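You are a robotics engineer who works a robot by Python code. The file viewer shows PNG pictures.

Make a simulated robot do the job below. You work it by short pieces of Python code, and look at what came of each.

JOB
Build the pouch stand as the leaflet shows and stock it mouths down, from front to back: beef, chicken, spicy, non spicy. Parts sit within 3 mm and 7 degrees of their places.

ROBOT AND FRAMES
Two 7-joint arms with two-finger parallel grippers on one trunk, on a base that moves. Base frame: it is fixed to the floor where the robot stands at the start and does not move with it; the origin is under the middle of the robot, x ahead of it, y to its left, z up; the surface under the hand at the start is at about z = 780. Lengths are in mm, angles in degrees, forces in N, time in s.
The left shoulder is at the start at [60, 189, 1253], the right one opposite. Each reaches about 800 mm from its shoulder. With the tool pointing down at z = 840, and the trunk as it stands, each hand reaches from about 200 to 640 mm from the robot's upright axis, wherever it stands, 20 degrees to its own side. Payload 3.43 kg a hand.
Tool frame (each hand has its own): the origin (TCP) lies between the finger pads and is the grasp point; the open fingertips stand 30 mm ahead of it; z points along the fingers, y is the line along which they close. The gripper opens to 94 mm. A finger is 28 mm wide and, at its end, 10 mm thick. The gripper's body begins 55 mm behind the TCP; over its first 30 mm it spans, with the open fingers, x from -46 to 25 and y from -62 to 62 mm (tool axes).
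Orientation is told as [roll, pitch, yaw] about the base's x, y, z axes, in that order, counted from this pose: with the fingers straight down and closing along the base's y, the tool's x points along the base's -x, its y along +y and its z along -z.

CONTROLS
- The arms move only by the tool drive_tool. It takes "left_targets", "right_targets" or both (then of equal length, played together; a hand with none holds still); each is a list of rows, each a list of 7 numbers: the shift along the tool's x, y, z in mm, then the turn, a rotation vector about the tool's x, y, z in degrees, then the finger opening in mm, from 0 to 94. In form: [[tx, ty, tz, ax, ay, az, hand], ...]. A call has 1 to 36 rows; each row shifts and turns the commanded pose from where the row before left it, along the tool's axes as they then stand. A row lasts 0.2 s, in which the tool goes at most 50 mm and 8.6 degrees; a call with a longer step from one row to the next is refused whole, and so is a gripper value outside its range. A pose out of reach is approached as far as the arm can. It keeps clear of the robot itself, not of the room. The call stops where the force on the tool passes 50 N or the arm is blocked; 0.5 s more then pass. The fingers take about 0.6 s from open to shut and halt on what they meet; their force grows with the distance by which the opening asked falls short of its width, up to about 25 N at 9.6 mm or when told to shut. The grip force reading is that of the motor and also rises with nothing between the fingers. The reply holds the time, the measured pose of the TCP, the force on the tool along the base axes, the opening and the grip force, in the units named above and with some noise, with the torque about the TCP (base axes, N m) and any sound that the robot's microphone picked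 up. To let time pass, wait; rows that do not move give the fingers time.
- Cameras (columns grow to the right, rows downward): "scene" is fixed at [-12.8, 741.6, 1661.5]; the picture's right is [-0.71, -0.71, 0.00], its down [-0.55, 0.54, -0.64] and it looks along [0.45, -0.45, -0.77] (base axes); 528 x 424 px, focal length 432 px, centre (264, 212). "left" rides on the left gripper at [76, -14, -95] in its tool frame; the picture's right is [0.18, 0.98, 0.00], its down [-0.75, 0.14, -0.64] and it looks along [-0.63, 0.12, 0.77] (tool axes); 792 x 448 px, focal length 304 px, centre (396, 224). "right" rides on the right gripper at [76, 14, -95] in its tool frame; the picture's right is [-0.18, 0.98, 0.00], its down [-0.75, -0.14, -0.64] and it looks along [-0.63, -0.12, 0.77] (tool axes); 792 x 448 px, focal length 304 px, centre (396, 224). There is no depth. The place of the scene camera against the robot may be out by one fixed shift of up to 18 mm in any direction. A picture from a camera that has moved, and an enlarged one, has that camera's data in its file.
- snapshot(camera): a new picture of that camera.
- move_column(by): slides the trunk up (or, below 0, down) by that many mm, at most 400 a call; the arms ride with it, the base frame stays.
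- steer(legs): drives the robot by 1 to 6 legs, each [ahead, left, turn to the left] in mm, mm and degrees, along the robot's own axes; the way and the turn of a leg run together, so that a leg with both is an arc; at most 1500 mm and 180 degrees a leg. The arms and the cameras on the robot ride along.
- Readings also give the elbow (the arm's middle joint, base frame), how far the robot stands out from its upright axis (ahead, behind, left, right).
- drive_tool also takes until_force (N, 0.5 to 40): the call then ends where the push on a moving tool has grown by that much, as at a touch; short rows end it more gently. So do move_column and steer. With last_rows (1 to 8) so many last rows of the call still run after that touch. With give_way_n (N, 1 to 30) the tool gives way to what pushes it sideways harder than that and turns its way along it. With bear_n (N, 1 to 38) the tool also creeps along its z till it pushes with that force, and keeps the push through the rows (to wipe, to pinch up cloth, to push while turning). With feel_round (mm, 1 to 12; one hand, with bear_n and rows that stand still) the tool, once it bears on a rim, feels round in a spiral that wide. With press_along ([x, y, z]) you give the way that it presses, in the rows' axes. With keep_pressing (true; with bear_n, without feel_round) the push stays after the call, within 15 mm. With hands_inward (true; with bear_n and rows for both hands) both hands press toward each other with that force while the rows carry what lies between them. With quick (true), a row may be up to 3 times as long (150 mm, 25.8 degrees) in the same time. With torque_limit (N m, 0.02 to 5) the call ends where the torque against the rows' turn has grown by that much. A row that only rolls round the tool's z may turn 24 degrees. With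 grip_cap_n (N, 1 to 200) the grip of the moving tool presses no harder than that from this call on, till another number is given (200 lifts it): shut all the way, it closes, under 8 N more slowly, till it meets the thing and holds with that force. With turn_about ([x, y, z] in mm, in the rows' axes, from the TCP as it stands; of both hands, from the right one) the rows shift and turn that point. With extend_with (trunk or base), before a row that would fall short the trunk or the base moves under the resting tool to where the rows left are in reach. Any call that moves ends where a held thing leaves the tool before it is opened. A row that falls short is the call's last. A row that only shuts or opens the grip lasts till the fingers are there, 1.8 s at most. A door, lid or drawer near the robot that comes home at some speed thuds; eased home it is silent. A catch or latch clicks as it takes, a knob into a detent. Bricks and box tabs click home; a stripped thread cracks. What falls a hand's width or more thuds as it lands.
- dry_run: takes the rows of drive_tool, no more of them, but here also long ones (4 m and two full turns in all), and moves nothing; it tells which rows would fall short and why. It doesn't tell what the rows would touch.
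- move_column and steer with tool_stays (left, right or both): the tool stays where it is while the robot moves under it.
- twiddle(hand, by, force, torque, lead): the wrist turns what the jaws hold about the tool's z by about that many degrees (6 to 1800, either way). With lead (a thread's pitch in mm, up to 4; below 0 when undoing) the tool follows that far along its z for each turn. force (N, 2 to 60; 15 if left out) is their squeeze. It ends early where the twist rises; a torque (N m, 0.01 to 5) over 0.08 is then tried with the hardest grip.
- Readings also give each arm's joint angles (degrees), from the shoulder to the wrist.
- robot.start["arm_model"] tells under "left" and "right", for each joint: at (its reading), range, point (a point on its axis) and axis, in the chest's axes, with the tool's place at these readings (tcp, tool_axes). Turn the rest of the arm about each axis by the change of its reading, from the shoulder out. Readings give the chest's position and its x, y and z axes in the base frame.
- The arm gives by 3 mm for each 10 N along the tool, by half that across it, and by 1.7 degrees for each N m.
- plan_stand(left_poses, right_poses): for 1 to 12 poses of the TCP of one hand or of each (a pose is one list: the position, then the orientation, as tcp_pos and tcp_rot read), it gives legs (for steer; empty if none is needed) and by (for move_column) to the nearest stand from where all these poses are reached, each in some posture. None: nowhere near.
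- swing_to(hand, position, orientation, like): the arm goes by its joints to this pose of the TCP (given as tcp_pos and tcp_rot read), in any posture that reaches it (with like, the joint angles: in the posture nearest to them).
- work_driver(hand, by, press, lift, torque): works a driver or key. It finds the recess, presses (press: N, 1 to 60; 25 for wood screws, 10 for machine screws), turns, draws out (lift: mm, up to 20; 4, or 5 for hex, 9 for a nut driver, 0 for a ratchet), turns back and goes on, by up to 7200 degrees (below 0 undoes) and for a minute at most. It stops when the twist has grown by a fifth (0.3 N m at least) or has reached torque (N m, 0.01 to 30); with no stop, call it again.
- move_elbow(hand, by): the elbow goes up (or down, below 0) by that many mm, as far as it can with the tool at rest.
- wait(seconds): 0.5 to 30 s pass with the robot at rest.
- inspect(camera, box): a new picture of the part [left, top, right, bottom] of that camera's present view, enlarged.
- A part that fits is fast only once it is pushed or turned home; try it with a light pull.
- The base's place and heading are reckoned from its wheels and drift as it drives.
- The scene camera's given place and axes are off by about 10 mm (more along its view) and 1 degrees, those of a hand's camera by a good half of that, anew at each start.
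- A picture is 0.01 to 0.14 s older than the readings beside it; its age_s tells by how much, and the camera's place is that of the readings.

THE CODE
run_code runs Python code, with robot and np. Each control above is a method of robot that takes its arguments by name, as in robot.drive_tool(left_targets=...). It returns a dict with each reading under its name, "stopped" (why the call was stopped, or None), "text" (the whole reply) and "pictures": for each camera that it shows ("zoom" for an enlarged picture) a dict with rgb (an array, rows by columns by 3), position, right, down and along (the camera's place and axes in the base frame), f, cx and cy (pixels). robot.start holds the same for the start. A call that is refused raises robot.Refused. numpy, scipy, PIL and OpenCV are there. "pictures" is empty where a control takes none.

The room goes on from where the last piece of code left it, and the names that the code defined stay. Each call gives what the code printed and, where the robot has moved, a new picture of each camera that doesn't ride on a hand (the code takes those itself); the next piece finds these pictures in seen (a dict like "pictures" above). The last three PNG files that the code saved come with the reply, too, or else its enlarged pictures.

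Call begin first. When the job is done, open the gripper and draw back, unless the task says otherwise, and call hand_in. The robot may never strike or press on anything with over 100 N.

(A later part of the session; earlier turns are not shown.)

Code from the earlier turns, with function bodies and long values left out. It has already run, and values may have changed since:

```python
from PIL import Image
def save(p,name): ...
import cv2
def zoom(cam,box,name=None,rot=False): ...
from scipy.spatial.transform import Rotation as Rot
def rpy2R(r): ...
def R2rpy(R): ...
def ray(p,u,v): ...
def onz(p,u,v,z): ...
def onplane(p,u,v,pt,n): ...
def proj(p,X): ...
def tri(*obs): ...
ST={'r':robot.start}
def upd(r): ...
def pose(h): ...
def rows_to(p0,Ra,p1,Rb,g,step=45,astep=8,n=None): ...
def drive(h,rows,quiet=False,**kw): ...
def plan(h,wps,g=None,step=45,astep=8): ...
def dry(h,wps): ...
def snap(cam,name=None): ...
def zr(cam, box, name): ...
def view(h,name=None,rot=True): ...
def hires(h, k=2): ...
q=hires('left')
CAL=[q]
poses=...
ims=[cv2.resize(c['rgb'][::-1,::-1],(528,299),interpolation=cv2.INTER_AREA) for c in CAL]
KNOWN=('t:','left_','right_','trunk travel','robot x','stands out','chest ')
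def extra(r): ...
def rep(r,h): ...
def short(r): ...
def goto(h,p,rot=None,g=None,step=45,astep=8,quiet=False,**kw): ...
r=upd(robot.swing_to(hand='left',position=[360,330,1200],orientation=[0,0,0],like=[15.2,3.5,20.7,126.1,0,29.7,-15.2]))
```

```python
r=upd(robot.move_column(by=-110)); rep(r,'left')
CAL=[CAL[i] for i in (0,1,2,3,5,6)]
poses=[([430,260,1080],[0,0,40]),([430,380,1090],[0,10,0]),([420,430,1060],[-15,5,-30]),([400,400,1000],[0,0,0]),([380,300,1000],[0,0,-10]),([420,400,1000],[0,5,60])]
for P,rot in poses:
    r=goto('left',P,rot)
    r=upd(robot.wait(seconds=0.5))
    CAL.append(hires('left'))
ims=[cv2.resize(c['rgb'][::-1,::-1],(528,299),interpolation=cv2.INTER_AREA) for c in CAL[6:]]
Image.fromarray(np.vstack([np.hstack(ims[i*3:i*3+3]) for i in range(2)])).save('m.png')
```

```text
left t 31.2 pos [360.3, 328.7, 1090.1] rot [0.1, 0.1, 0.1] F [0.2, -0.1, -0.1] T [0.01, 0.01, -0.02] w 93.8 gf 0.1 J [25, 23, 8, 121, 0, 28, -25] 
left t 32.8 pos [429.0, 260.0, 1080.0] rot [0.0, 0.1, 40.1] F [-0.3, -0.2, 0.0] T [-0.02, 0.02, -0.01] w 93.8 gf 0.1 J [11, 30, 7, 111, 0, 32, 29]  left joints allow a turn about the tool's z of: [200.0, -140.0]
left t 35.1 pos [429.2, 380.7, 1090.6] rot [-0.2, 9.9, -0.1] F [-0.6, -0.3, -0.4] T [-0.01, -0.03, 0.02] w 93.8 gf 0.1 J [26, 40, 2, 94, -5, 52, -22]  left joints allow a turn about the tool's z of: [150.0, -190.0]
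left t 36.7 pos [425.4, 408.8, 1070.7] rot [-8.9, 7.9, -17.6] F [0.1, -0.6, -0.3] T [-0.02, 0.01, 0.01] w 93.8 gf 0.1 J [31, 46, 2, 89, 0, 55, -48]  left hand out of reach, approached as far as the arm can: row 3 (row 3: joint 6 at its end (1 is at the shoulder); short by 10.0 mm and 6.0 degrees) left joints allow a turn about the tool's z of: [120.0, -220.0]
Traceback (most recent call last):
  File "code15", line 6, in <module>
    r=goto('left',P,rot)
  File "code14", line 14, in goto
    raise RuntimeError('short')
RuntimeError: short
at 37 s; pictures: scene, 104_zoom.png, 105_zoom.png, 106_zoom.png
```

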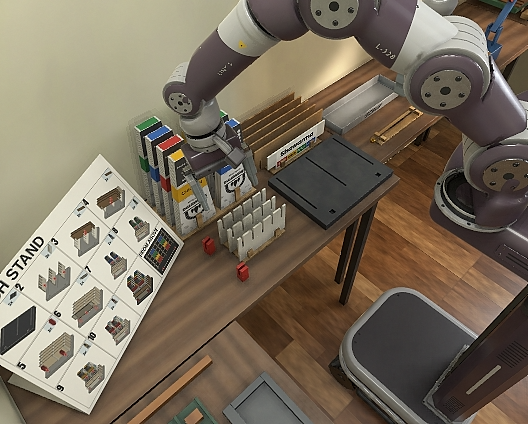

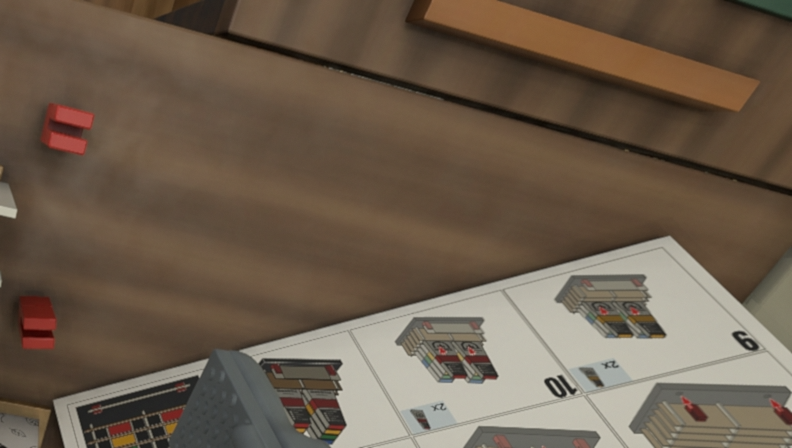

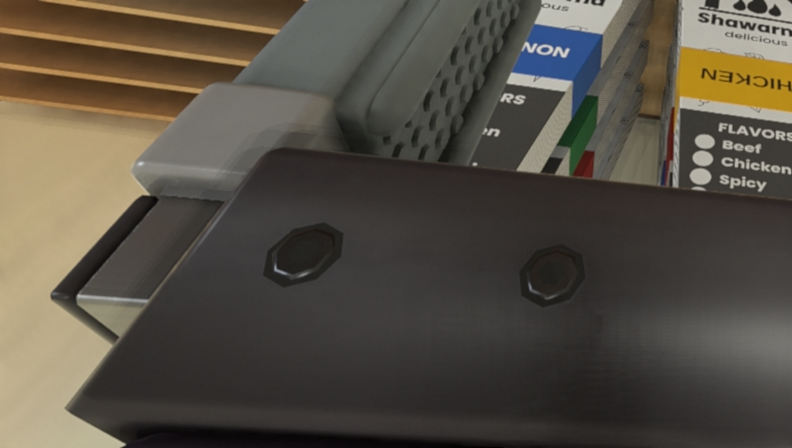

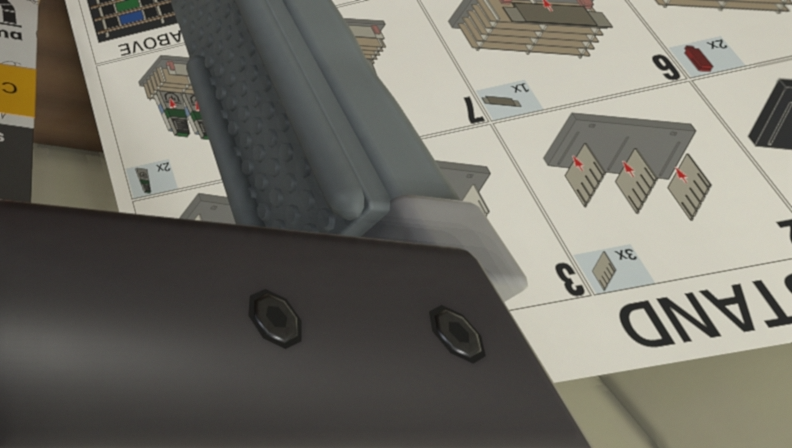

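```python
upd(robot.wait(seconds=0.5)); CAL.append(hires('left'))
poses=[([400,400,1000],[0,0,0]),([380,300,1000],[0,0,-10]),([420,380,1000],[0,0,60])]
for P,rot in poses:
    r=goto('left',P,rot)
    r=upd(robot.wait(seconds=0.5))
    CAL.append(hires('left'))
ims=[cv2.resize(c['rgb'][::-1,::-1],(528,299),interpolation=cv2.INTER_AREA) for c in CAL[6:]]
Image.fromarray(np.vstack([np.hstack(ims[i*3:i*3+3]) for i in range(2)])).save('m.png')
```

```text
left t 38.3 pos [398.4, 400.9, 1000.3] rot [-0.1, -0.1, 0.1] F [-0.3, 0.3, -0.8] T [-0.03, 0.01, 0.0] w 93.8 gf 0.1 J [32, 42, 12, 102, 0, 24, -32]  left joints allow a turn about the tool's z of: [140.0, -200.0]
left t 39.9 pos [379.7, 299.7, 999.9] rot [0.0, 0.3, -9.7] F [0.1, 0.1, 0.8] T [-0.04, 0.0, 0.0] w 93.8 gf 0.0 J [19, 34, 17, 114, -1, 15, -28]  left joints allow a turn about the tool's z of: [140.0, -200.0]
left t 42.5 pos [420.4, 378.5, 1000.9] rot [-0.2, 0.1, 59.9] F [-0.7, 0.7, -0.1] T [-0.03, 0.02, 0.03] w 93.8 gf 0.0 J [28, 42, 13, 99, 0, 26, 32]  left joints allow a turn about the tool's z of: [200.0, -140.0]
at 43 s; pictures: scene, m.png
```

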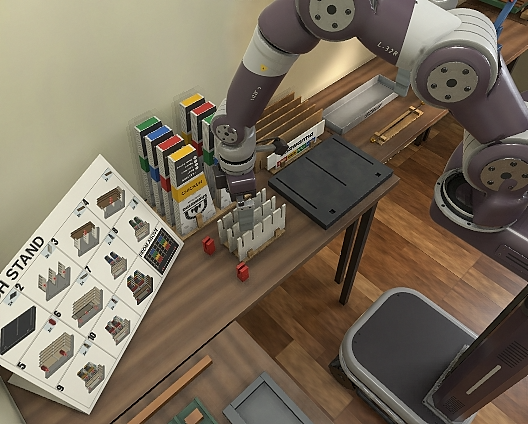

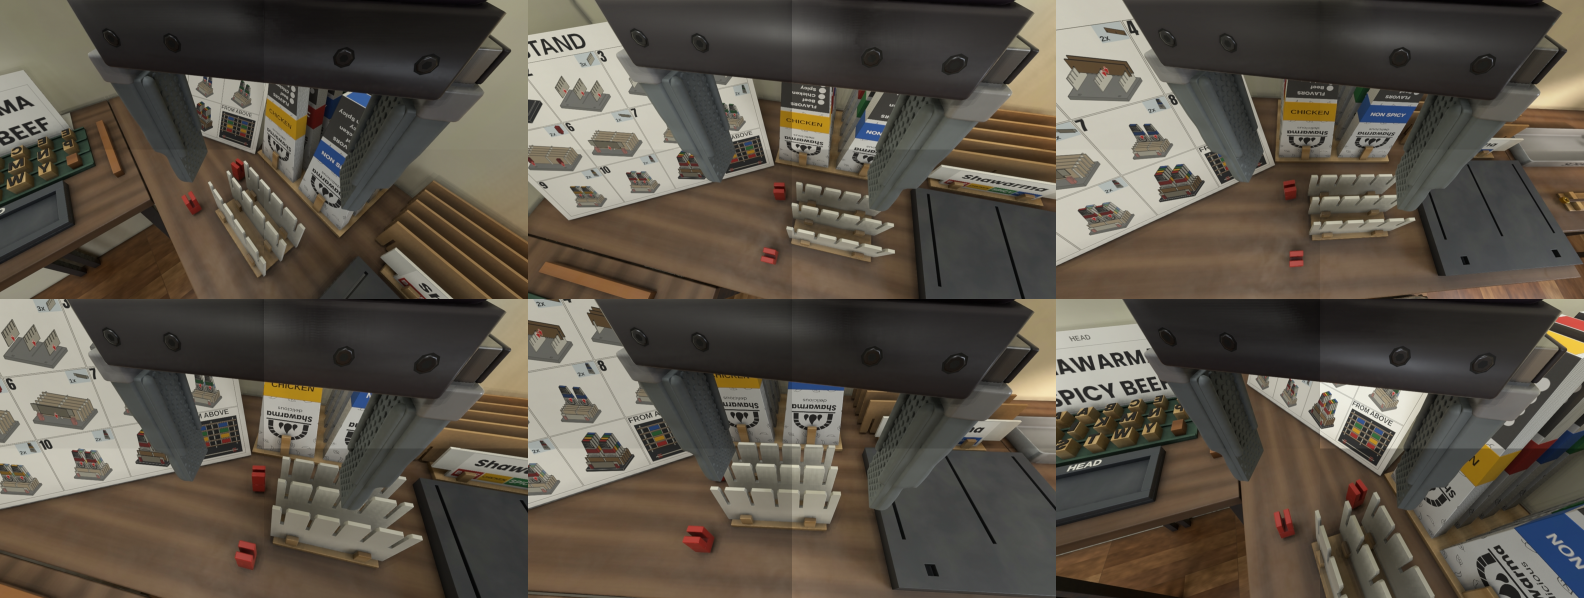

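```python
from scipy.optimize import least_squares
from scipy.sparse import lil_matrix
def gripmask(h,k=2):
    m=np.full((448*k,792*k),255,np.uint8)
    if h=='left': polys=[[(90,0),(125,80),(270,282),(320,262),(318,200),(290,125),(535,150),(503,250),(505,322),(545,322),(735,160),(775,75),(765,0)]]
    else: polys=[[(792-x,y) for x,y in [(40,0),(125,80),(270,282),(320,262),(318,200),(290,125),(535,150),(503,250),(495,332),(555,332),(745,170),(785,75),(775,0)]]]
    for pl in polys: cv2.fillPoly(m,[(np.array(pl)*k).astype(np.int32)],0)
    m=cv2.erode(m,np.ones((15,15),np.uint8))
    m[448*k//2-3:448*k//2+3]=0; m[:,792*k//2-3:792*k//2+3]=0
    return np.ascontiguousarray(m[::-1,::-1])
def camR(p):
    M=np.stack([p['right'],p['down'],p['along']],1); U,_,Vt=np.linalg.svd(M); return U@Vt
sift=cv2.SIFT_create(nfeatures=5000,contrastThreshold=0.02)
def feats(c):
    if 'kp' not in c:
        g=cv2.cvtColor(c['rgb'],cv2.COLOR_RGB2GRAY)
        kp,de=sift.detectAndCompute(g,gripmask(c['hand']))
        c['kp']=np.array([k.pt for k in kp])+0.5-0.25; c['de']=de   # pixel centres at +0.5
    return c['kp'],c['de']
def dirs(c,uv):
    return np.c_[(uv[:,0]-c['cx'])/c['f'],(uv[:,1]-c['cy'])/c['f'],np.ones(len(uv))]
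def matches(C):
    out=[]; bf=cv2.BFMatcher()
    for i in range(len(C)):
        for j in range(i+1,len(C)):
            ki,di=feats(C[i]); kj,dj=feats(C[j])
            mm=[a for a,b in bf.knnMatch(di,dj,k=2) if a.distance<0.7*b.distance]
            if len(mm)<12: continue
            I=np.array([m.queryIdx for m in mm]);J=np.array([m.trainIdx for m in mm])
            a=dirs(C[i],ki[I])@camR(C[i]).T; b=dirs(C[j],kj[J])@camR(C[j]).T
            t=C[j]['position']-C[i]['position']
            if np.linalg.norm(t)<25: continue
            n=np.cross(a,b); dist=np.abs(n@t)/np.linalg.norm(n,axis=1)
            ok=dist<12
            if ok.sum()<12: continue
            E,inl=cv2.findEssentialMat(dirs(C[i],ki[I[ok]])[:,:2],dirs(C[j],kj[J[ok]])[:,:2],np.eye(3),cv2.RANSAC,0.999,1.2/C[i]['f'])
            inl=inl.ravel()>0
            if inl.sum()>=10: out.append((i,j,I[ok][inl],J[ok][inl]))
    return out
MM=matches(CAL); print([(i,j,len(a)) for i,j,a,b in MM])
def calib(C,MM,sp=0.3,sr=0.08,fitf=False):
    n=len(C); Rs=[camR(c) for c in C]
    def cams(x):
        dR=Rot.from_rotvec(x[3:6],degrees=True).as_matrix(); o=[]
        for k,c in enumerate(C):
            e=x[8+6*k:14+6*k]; Rk=Rot.from_rotvec(e[3:],degrees=True).as_matrix()
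            P=c['position']+Rs[k]@x[:3]; P=c['tcp']+Rk@(P-c['tcp'])+e[:3]
            o.append((P,Rk@Rs[k]@dR))
        return o
    def und(c,uv,x):
        d=dirs(c,uv); r2=(d[:,:2]**2).sum(1,keepdims=True)
        d[:,:2]*=(1+x[6]*0.01+x[7]*0.01*r2); return d
    def res(x):
        cs=cams(x); R=[]
        for i,j,I,J in MM:
            a=und(C[i],C[i]['kp'][I],x)@cs[i][1].T; b=und(C[j],C[j]['kp'][J],x)@cs[j][1].T
            t=cs[j][0]-cs[i][0]; t=t/np.linalg.norm(t)
            ta=np.cross(t,a); tb=np.cross(t,b); e=(ta*b).sum(1)
            den=np.sqrt((ta@cs[j][1][:,0])**2+(ta@cs[j][1][:,1])**2+(tb@cs[i][1][:,0])**2+(tb@cs[i][1][:,1])**2)
            R.append(e/den*C[i]['f']/0.5*min(1,np.sqrt(60/len(I))))
        pr=x[8:].reshape(n,6)/np.array([sp]*3+[sr]*3)
        return np.concatenate(R+[pr.ravel(),x[:3]/6,x[3:6]/0.7,x[6:8]/(2 if fitf else 1e-3)])
    s=least_squares(res,np.zeros(8+6*n),loss='soft_l1')
    cov=np.linalg.inv(s.jac.T@s.jac)
    with np.printoptions(precision=3):
        print('x',s.x[:8],'sd',np.sqrt(np.diag(cov))[:8],'med res',np.median(np.abs(s.fun[:-6*n-8]))); print(s.x[8:].reshape(n,6))
    return s.x
xL=calib(CAL,MM); xL2=calib(CAL,MM,fitf=True)
```

```text
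[(0, 1, 481), (0, 2, 257), (0, 3, 208), (0, 4, 346), (0, 5, 484), (0, 6, 93), (0, 7, 262), (0, 8, 402), (0, 9, 260), (0, 10, 364), (0, 11, 134), (1, 2, 162), (1, 3, 138), (1, 4, 162), (1, 5, 213), (1, 6, 49), (1, 7, 149), (1, 8, 441), (1, 9, 189), (1, 10, 222), (1, 11, 114), (2, 3, 575), (2, 4, 578), (2, 5, 436), (2, 6, 125), (2, 7, 101), (2, 8, 16), (2, 9, 134), (2, 10, 124), (2, 11, 107), (3, 4, 417), (3, 5, 368), (3, 6, 204), (3, 7, 97), (3, 8, 13), (3, 9, 85), (3, 10, 96), (3, 11, 117), (4, 5, 892), (4, 6, 151), (4, 7, 182), (4, 8, 60), (4, 9, 193), (4, 10, 149), (4, 11, 191), (5, 6, 161), (5, 7, 356), (5, 8, 101), (5, 9, 258), (5, 10, 125), (5, 11, 180), (6, 7, 81), (6, 8, 12), (6, 9, 52), (6, 10, 36), (6, 11, 164), (7, 8, 176), (7, 9, 310), (7, 10, 50), (7, 11, 76), (8, 9, 125), (8, 10, 421), (8, 11, 69), (9, 10, 113), (9, 11, 104), (10, 11, 92)]
x [ 1.187 -2.785  8.021 -0.622  0.239  0.052 -0.    -0.   ] sd [0.395 0.52  0.743 0.075 0.097 0.1   0.001 0.001] med res 0.11548674348983037
[[-0.162 -0.097 -0.209 -0.002 -0.003  0.049]
 [ 1.107  1.037  0.381 -0.008 -0.061  0.02 ]
 [ 0.005 -0.019  0.323 -0.057  0.07   0.017]
 [-0.153 -1.044  0.144  0.075 -0.041 -0.006]
 [ 0.018 -0.237  0.538 -0.007 -0.006 -0.011]
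 [ 0.051  0.002 -0.251 -0.072 -0.079 -0.002]
 [ 0.486  0.152 -1.165  0.097 -0.006  0.064]
 [-0.112 -0.019 -0.336  0.057  0.004 -0.076]
 [-0.473 -0.686  0.33  -0.026  0.036 -0.047]
 [-0.04   0.308 -0.442 -0.029 -0.077 -0.035]
 [ 0.149  0.224 -0.395 -0.007  0.129  0.121]
 [-0.079  0.061  1.841 -0.189  0.059 -0.154]]
x [ 1.165 -2.745  7.718 -0.614  0.237  0.053 -0.157 -0.074] sd [0.394 0.519 0.802 0.077 0.097 0.1   0.131 0.058] med res 0.11557359360642579
[[-0.162 -0.109 -0.211  0.003  0.001  0.06 ]
 [ 1.145  1.041  0.362 -0.017 -0.059  0.018]
 [-0.006 -0.015  0.337 -0.059  0.067  0.015]
 [-0.152 -1.042  0.141  0.079 -0.043 -0.005]
 [ 0.017 -0.221  0.555 -0.016  0.003 -0.011]
 [ 0.036  0.008 -0.24  -0.079 -0.074 -0.004]
 [ 0.518  0.147 -1.214  0.115 -0.004  0.074]
 [-0.107 -0.007 -0.334  0.051  0.007 -0.08 ]
 [-0.469 -0.699  0.315 -0.029  0.033 -0.051]
 [-0.027  0.268 -0.435 -0.029 -0.091 -0.039]
 [ 0.147  0.222 -0.393  0.012  0.107  0.134]
 [-0.072  0.06   1.821 -0.189  0.05  -0.171]]
at 43 s; pictures: none, as the robot has not moved
```

```python
xL=calib(CAL,MM,sp=0.7,sr=0.1)
HE={'left':xL[:6].copy(),'right':np.zeros(6)}
def fix(p,he=None):
    he=HE[p['hand']] if he is None else he
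    q=dict(p); Rc=camR(p); q['position']=np.array(p['position'])+Rc@he[:3]
    Rn=Rc@Rot.from_rotvec(he[3:],degrees=True).as_matrix(); q['right'],q['down'],q['along']=Rn.T
    return q
from PIL import ImageDraw
def show(p,name,lines=(),pts=(),rot=True,crop=None,scale=1,grid=0):
    im=p['rgb']; H,W=im.shape[:2]
    I=Image.fromarray(np.ascontiguousarray(im[::-1,::-1] if rot else im))
    if crop is None: crop=[0,0,W,H]
    I=I.crop(crop).resize((int((crop[2]-crop[0])*scale),int((crop[3]-crop[1])*scale)),Image.BICUBIC)
    d=ImageDraw.Draw(I)
    def T(X):
        uv=proj(p,X)
        if rot: uv=np.array([W,H])-uv
        return (uv-np.array(crop[:2]))*scale-0.5
    for ln in lines:
        col=(0,255,0)
        if isinstance(ln,tuple): ln,col=ln
        d.line([tuple(a) for a in T(np.array(ln))],fill=col,width=1)
    for X in pts:
        u,v=T(np.array(X)); d.ellipse([u-3,v-3,u+3,v+3],outline=(255,0,255))
    if name: I.save(name)
    return I
def fingerlines(p,w=93.8):
    L=[]
    for s in(-1,1):
        P=np.array([[-14,s*w/2,-30],[-14,s*w/2,30],[14,s*w/2,30],[14,s*w/2,-30]]); L.append(p['tcp']+P@p['R'].T)
        P=np.array([[14,s*w/2,30],[14,s*(w/2+10),30]]); L.append(p['tcp']+P@p['R'].T)
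        P=np.array([[0,s*w/2,30],[0,s*w/2,-30]]); L.append(p['tcp']+P@p['R'].T)
    return L
c=CAL[9]
show(fix(c),'a.png',fingerlines(c)+[(l,(255,0,0)) for l in []],crop=[400,180,1300,700],scale=1.5)
show(c,'b.png',fingerlines(c),crop=[400,180,1300,700],scale=1.5)
```

```text
x [ 1.081 -2.786  7.905 -0.619  0.288  0.059 -0.    -0.   ] sd [0.691 0.981 1.352 0.09  0.124 0.128 0.001 0.001] med res 0.11577409128651138
[[-0.197 -0.17  -0.245  0.007 -0.002  0.052]
 [ 1.01   1.043  0.447 -0.008 -0.039  0.01 ]
 [ 0.04   0.011  0.334 -0.043  0.072  0.018]
 [-0.153 -1.027  0.108  0.092 -0.052 -0.005]
 [ 0.049 -0.26   0.535  0.005  0.006 -0.013]
 [ 0.041 -0.02  -0.277 -0.064 -0.075 -0.   ]
 [ 0.532  0.211 -1.32   0.118 -0.024  0.067]
 [-0.18  -0.042 -0.345  0.057  0.004 -0.064]
 [-0.593 -0.699  0.367 -0.033  0.042 -0.038]
 [-0.144  0.362 -0.457 -0.03  -0.083 -0.03 ]
 [ 0.185  0.214 -0.474 -0.005  0.142  0.133]
 [-0.209  0.236  1.901 -0.178  0.038 -0.163]]
at 43 s; pictures: a.png, b.png
```

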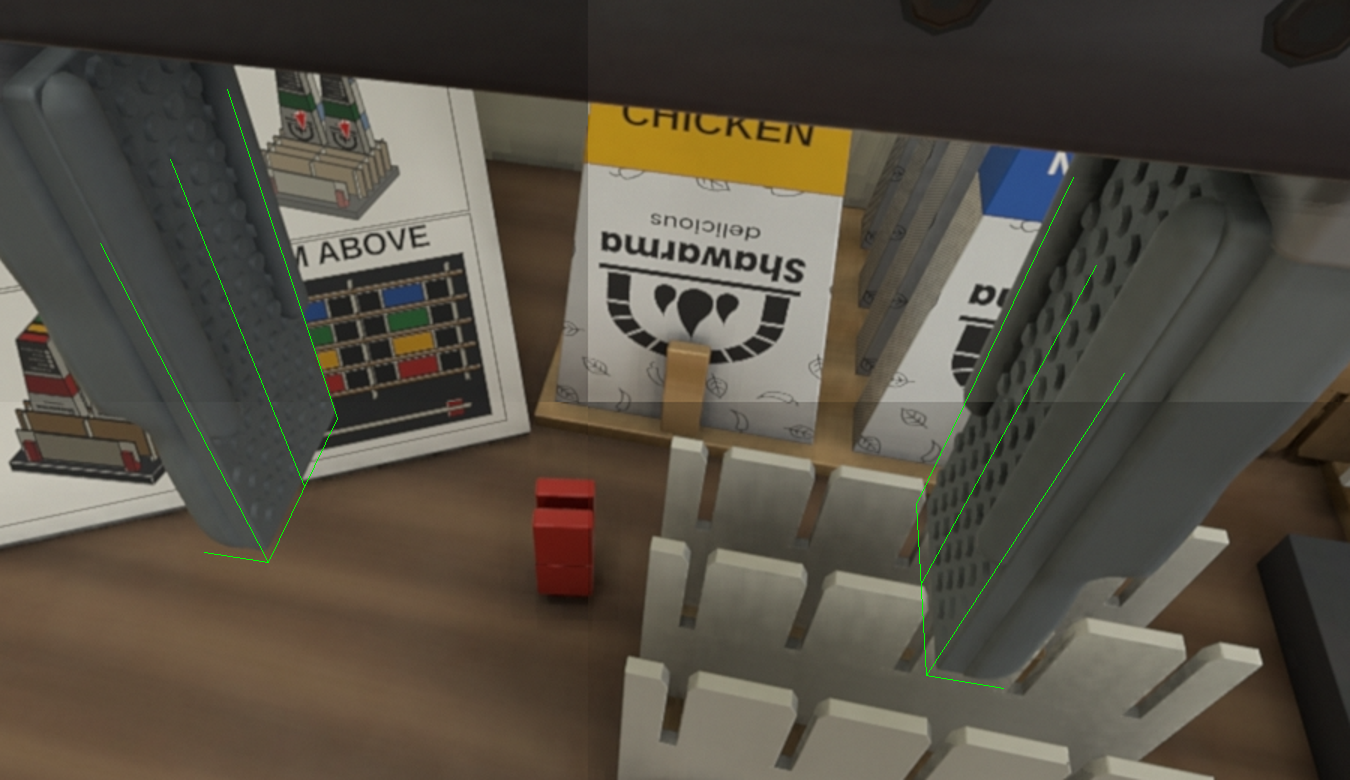

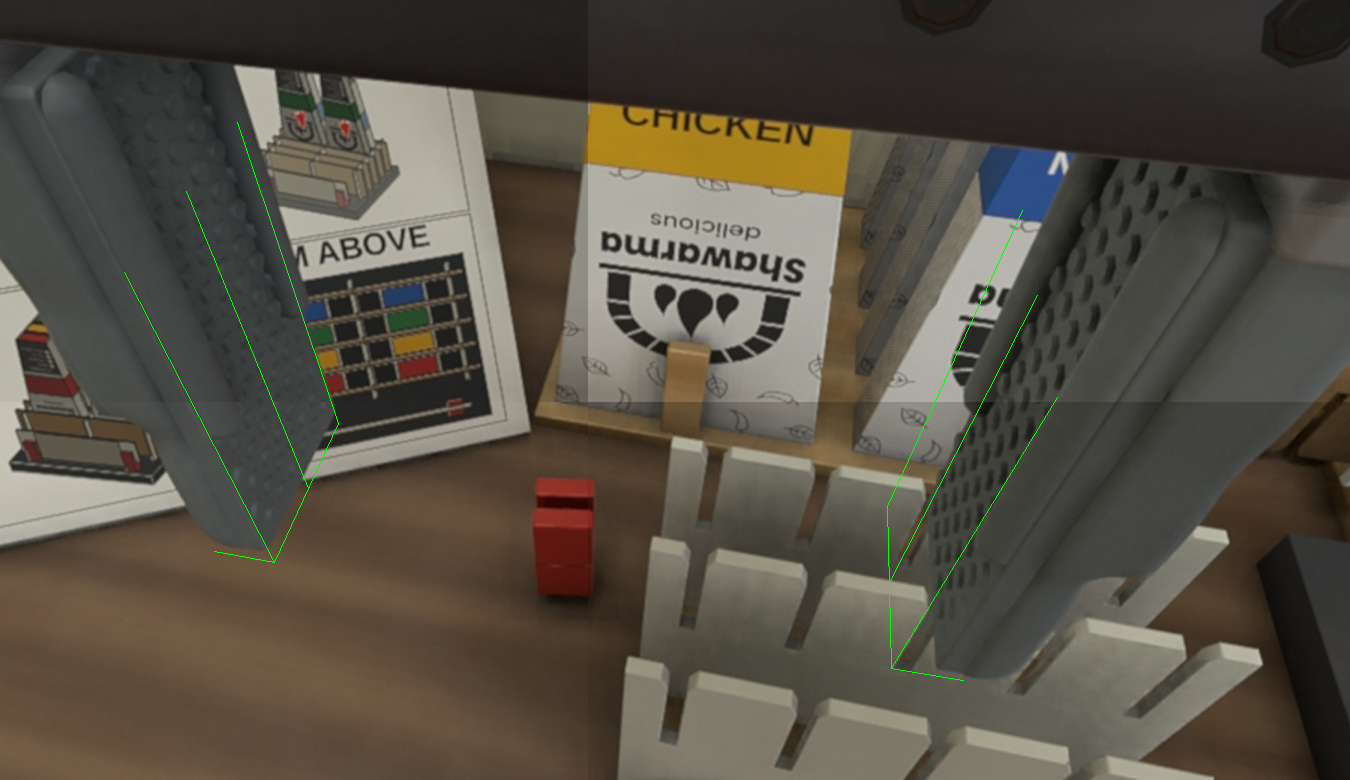

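```python
goto('right',[250,-380,1120],[0,0,0])
goto('left',[400,300,1050],[0,0,0])
SUR=[]
def look(h,P,rot,name=None,k=2,**kw):
    if P is not None or rot is not None: goto(h,P,rot,**kw)
    upd(robot.wait(seconds=0.5)); c=hires(h,k); SUR.append(c)
    if name: show(c,name)
    return fix(c)
A1=look('left',[400,20,1000],[0,0,-10],'a.png')
A2=look('left',[540,20,1040],[0,0,-10],'b.png')
```

```text
right t 45.5 pos [248.7, -380.8, 1120.1] rot [0.2, -0.1, 0.1] F [-0.2, 0.2, -0.4] T [0.01, -0.01, -0.01] w 93.9 gf 0.0 J [46, 12, 3, 136, 0, 29, -46]  right joints allow a turn about the tool's z of: [210.0, -120.0]
left t 48.1 pos [399.9, 298.8, 1047.8] rot [0.1, 0.1, 0.4] F [-0.4, 0.1, 0.2] T [0.02, 0.01, -0.02] w 93.8 gf 0.0 J [18, 30, 12, 113, 0, 25, -18]  left joints allow a turn about the tool's z of: [150.0, -190.0]
left t 50.1 pos [398.1, 22.5, 1000.7] rot [0.1, -0.2, -10.3] F [0.3, 0.3, 0.1] T [0.0, -0.03, -0.01] w 93.8 gf 0.0 J [-26, 38, 15, 106, 0, 21, 16]  left joints allow a turn about the tool's z of: [180.0, -150.0]
left t 51.9 pos [539.9, 19.3, 1040.8] rot [0.0, 0.1, -10.0] F [-0.5, 0.2, -0.8] T [-0.01, -0.04, 0.01] w 93.8 gf 0.0 J [-19, 55, 2, 74, 0, 48, 9]  left joints allow a turn about the tool's z of: [180.0, -160.0]
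at 52 s; pictures: scene, a.png, b.png
```

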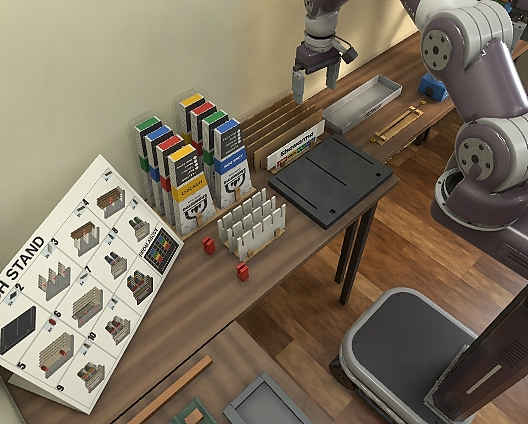

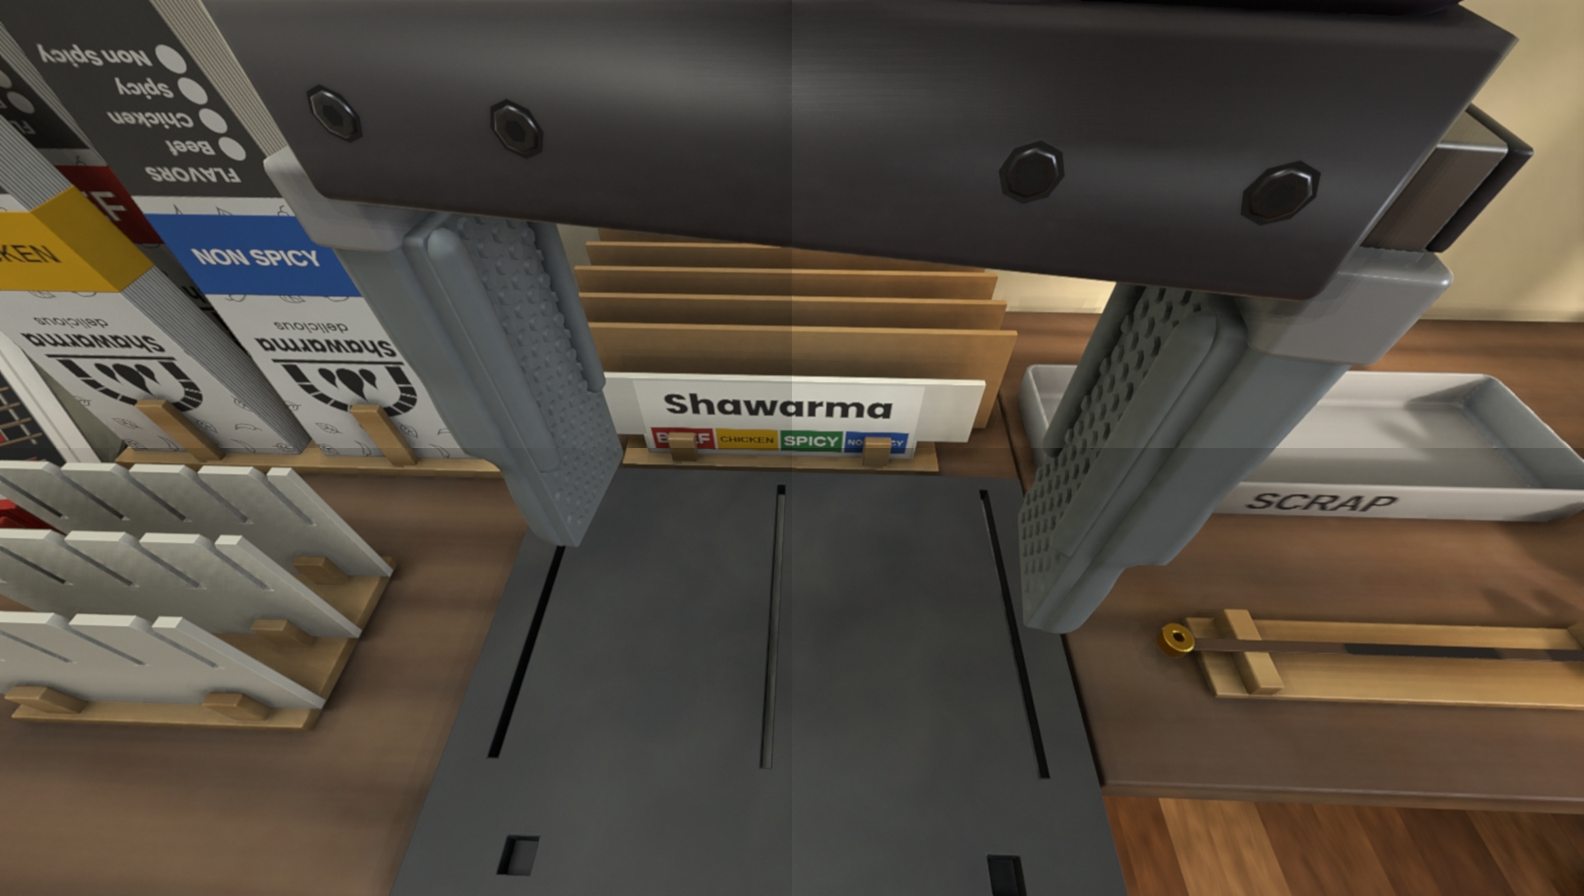

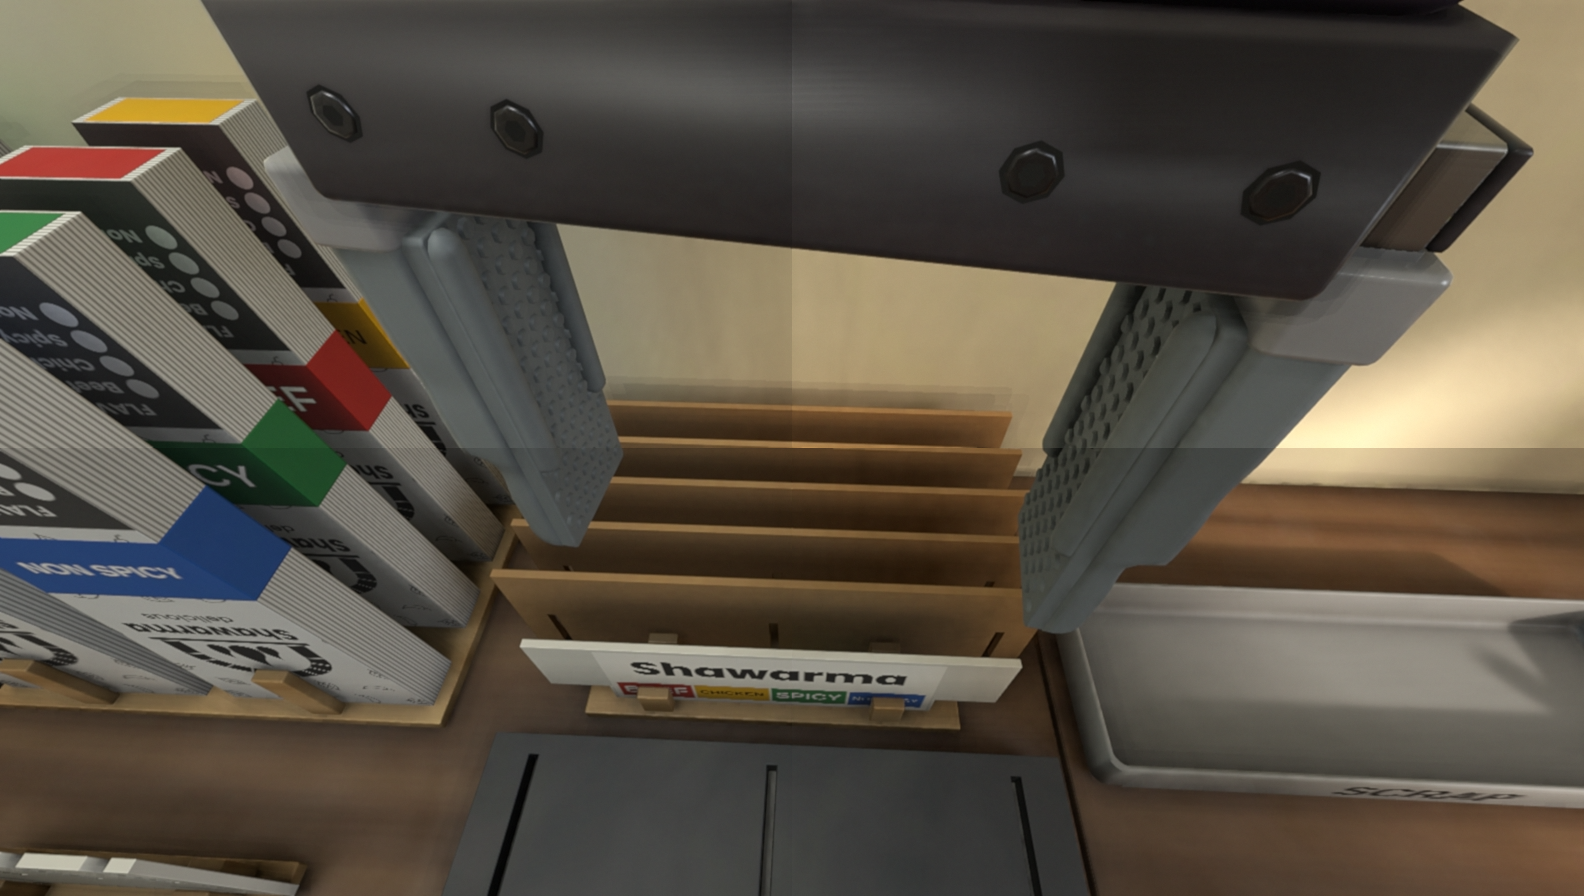

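```python
def U(p,u,v):
    H,W=p['rgb'].shape[:2]; return (p,W-u,H-v)
def T(*o): 
    X,e=tri(*[U(*a) for a in o]); return X,e
print('slotC far',T((A1,782,486),(A2,772,766)))
print('slotR far',T((A1,983,491),(A2,1016,777)))
print('base far right',T((A1,1022,480),(A2,1060,758)))
print('sign TR',T((A1,984,381),(A2,1021,660)))
print('board2 TR/1TL',T((A1,997,272),(A2,1030,490)))
print('holder corner',T((A1,939,471),(A2,959,728)))
A3=look('left',[330,20,960],[0,0,-10],'a.png')
A4=look('left',[480,-60,1020],[0,0,30],'b.png')
```

```text
slotC far (array([540.6,  32. , 800.5]), [1.16, 1.16])
slotR far (array([537.3, -85.7, 800.4]), [0.72, 0.72])
base far right (array([ 546.2, -110.2,  799.2]), [1.29, 1.29])
sign TR (array([574.1, -81.4, 853.2]), [0.45, 0.45])
board2 TR/1TL (array([ 661.5, -103.5,  865.4]), [1.15, 1.15])
holder corner (array([563.3, -65.9, 786.3]), [1.32, 1.32])
left t 54.2 pos [329.7, 20.4, 960.7] rot [0.1, 0.0, -10.0] F [-0.2, 0.3, 0.6] T [0.02, -0.01, 0.02] w 93.8 gf 0.1 J [-32, 37, 23, 113, 1, 7, 21]  left joints allow a turn about the tool's z of: [190.0, -150.0]
left t 56.5 pos [479.1, -58.2, 1022.0] rot [-0.3, 0.3, 30.2] F [0.0, 0.6, 0.8] T [-0.03, -0.02, 0.01] w 93.8 gf 0.1 J [-30, 52, 6, 80, 0, 41, 60]  left joints allow a turn about the tool's z of: [230.0, -110.0]
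at 57 s; pictures: scene, a.png, b.png
```

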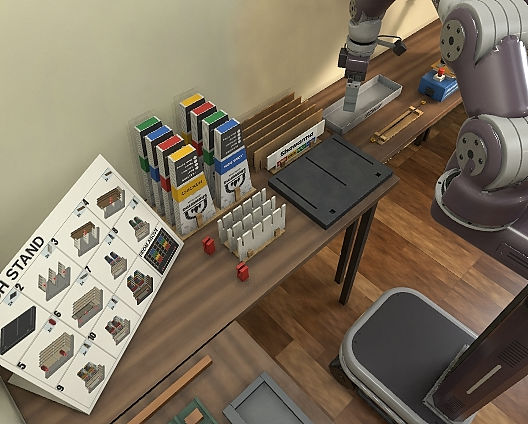

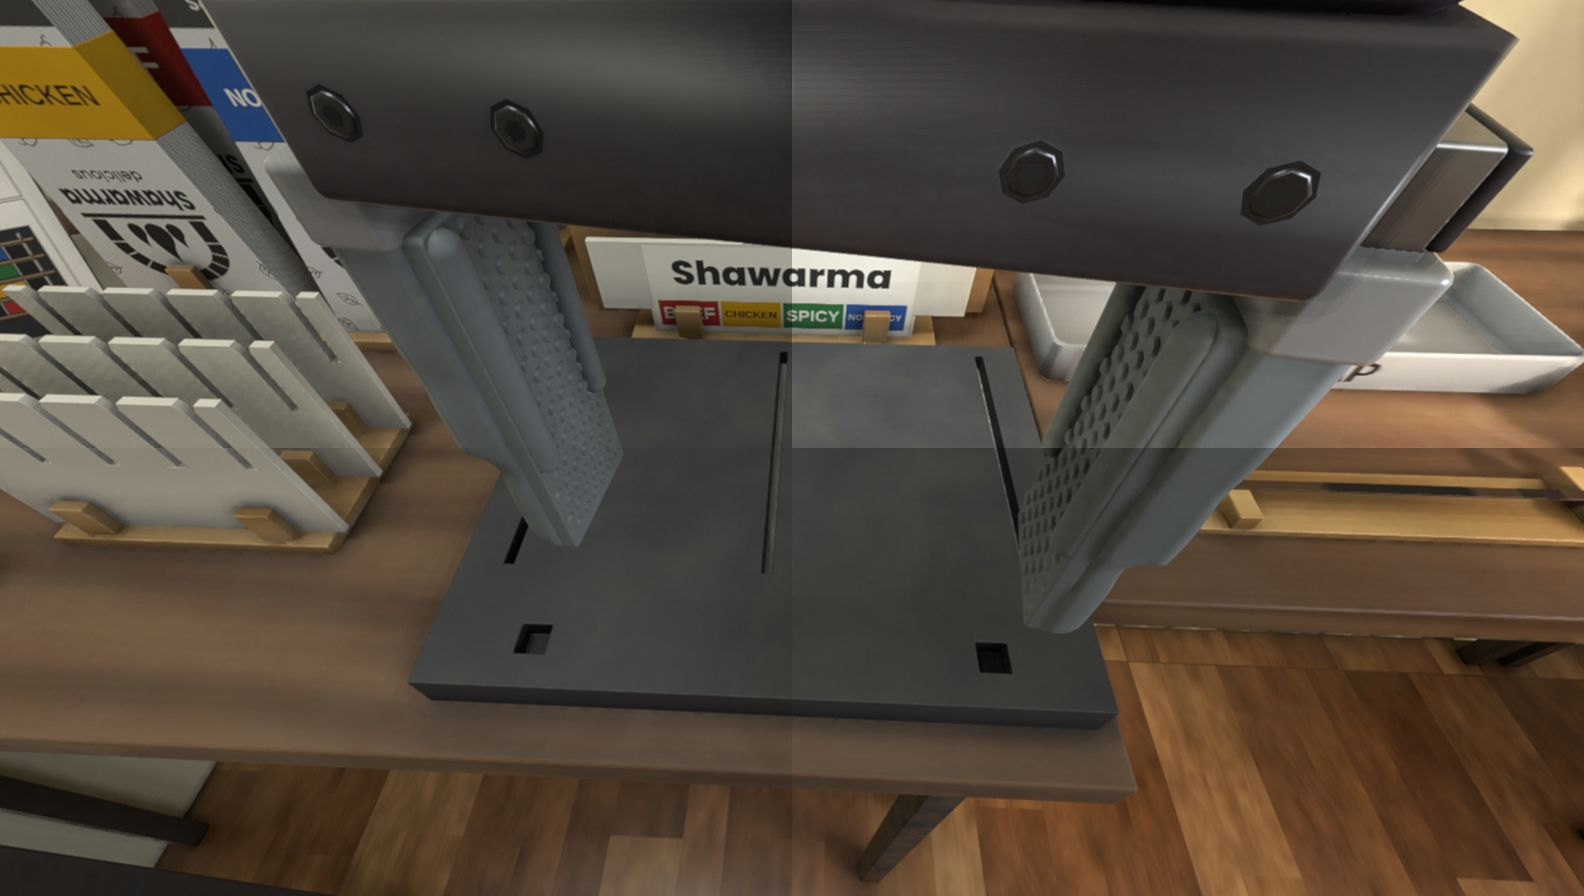

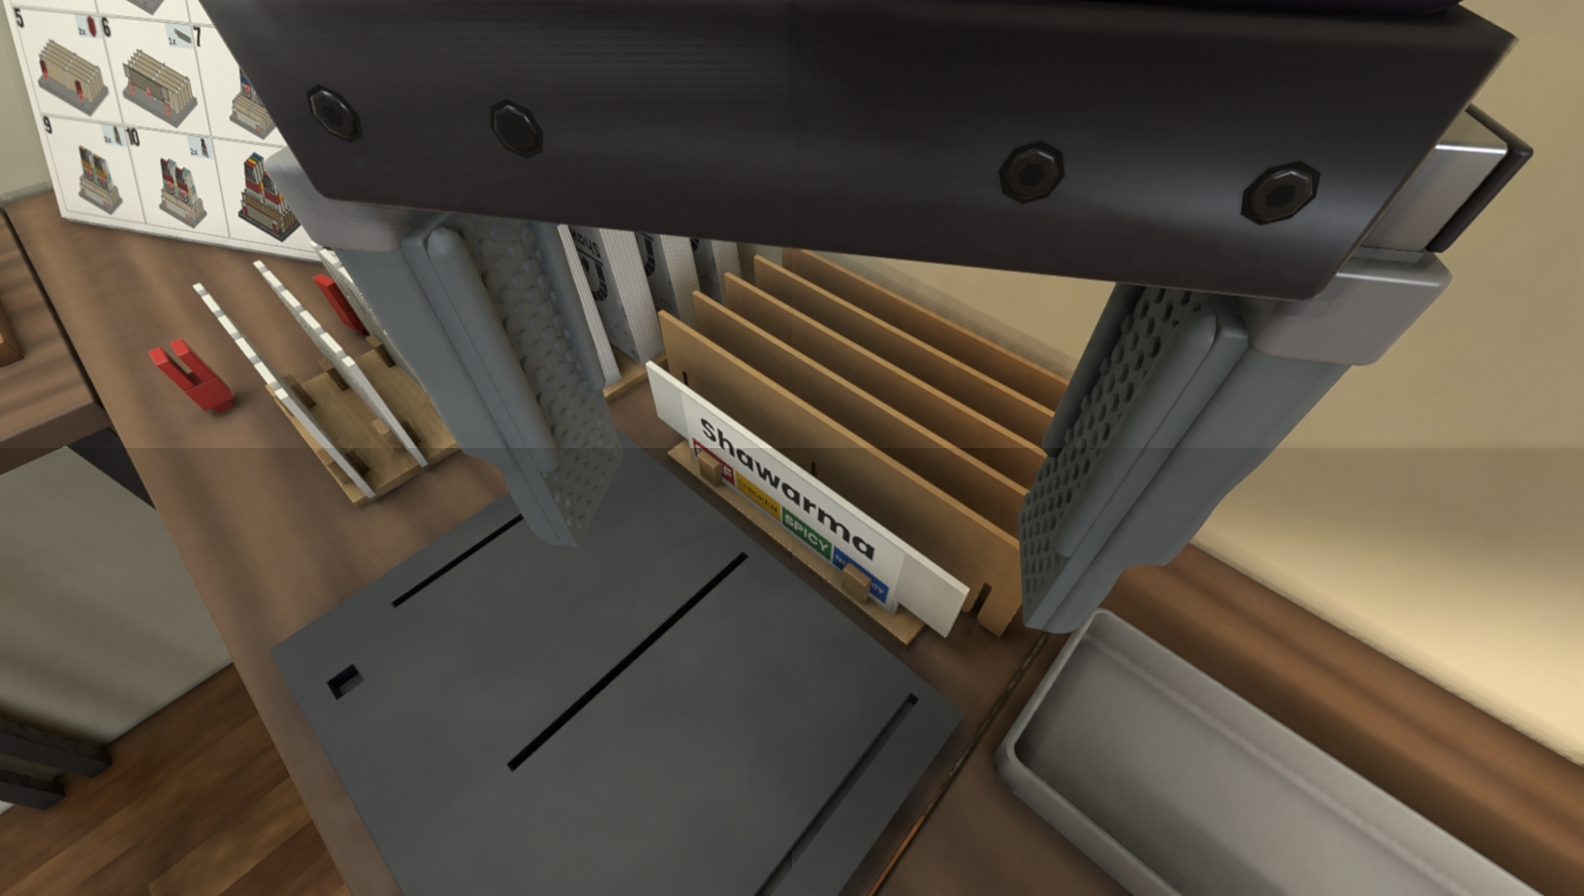

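```python
def rect(p,O,ex,ey,xr,yr,s=4,grid=10,name=None,gain=1.0,label=True):
    # picture right = ex from xr[0] to xr[1]; picture down = ey from yr[0] to yr[1]
    nx=int(abs(xr[1]-xr[0])*s); ny=int(abs(yr[1]-yr[0])*s); sx=np.sign(xr[1]-xr[0]); sy=np.sign(yr[1]-yr[0])
    a=xr[0]+sx*(np.arange(nx)+.5)/s; b=yr[0]+sy*(np.arange(ny)+.5)/s
    X=np.array(O,float)+a[None,:,None]*np.array(ex,float)+b[:,None,None]*np.array(ey,float)
    uv=(proj(p,X)-0.5).astype(np.float32)
    im=cv2.remap(p['rgb'],uv[...,0],uv[...,1],cv2.INTER_CUBIC)
    if gain!=1: im=np.clip(im.astype(float)*gain,0,255).astype(np.uint8)
    raw=im.copy()
    if grid:
        I=Image.fromarray(im).convert('RGBA'); ov=Image.new('RGBA',I.size,(0,0,0,0)); d=ImageDraw.Draw(ov)
        for g in np.arange(np.ceil(min(xr)/grid)*grid,max(xr),grid):
            u=abs(g-xr[0])*s; d.line([(u,0),(u,ny)],fill=(0,255,255,70)); d.text((u+2,2),'%g'%g,fill=(255,255,0,255))
        for g in np.arange(np.ceil(min(yr)/grid)*grid,max(yr),grid):
            v=abs(g-yr[0])*s; d.line([(0,v),(nx,v)],fill=(0,255,255,70)); d.text((2,v+1),'%g'%g,fill=(255,255,0,255))
        im=np.array(Image.alpha_composite(I,ov).convert('RGB'))
    if name: Image.fromarray(im).save(name)
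    return im
def top(p,z,xr,yr,**k): return rect(p,[0,0,z],[0,1,0],[1,0,0],(max(yr),min(yr)),(max(xr),min(xr)),**k)
def front(p,x,yr,zr,**k): return rect(p,[x,0,0],[0,1,0],[0,0,1],(max(yr),min(yr)),(max(zr),min(zr)),**k)
def side(p,y,xr,zr,**k): return rect(p,[0,y,0],[1,0,0],[0,0,1],(min(xr),max(xr)),(max(zr),min(zr)),**k)
top(A1,800,(320,570),(-130,190),name='a.png',gain=1.8);top(A3,800,(320,570),(-130,190),name='b.png',gain=1.8);top(A4,800,(320,570),(-130,190),name='c.png',gain=1.8);
```

```text
at 57 s; pictures: a.png, b.png, c.png
```

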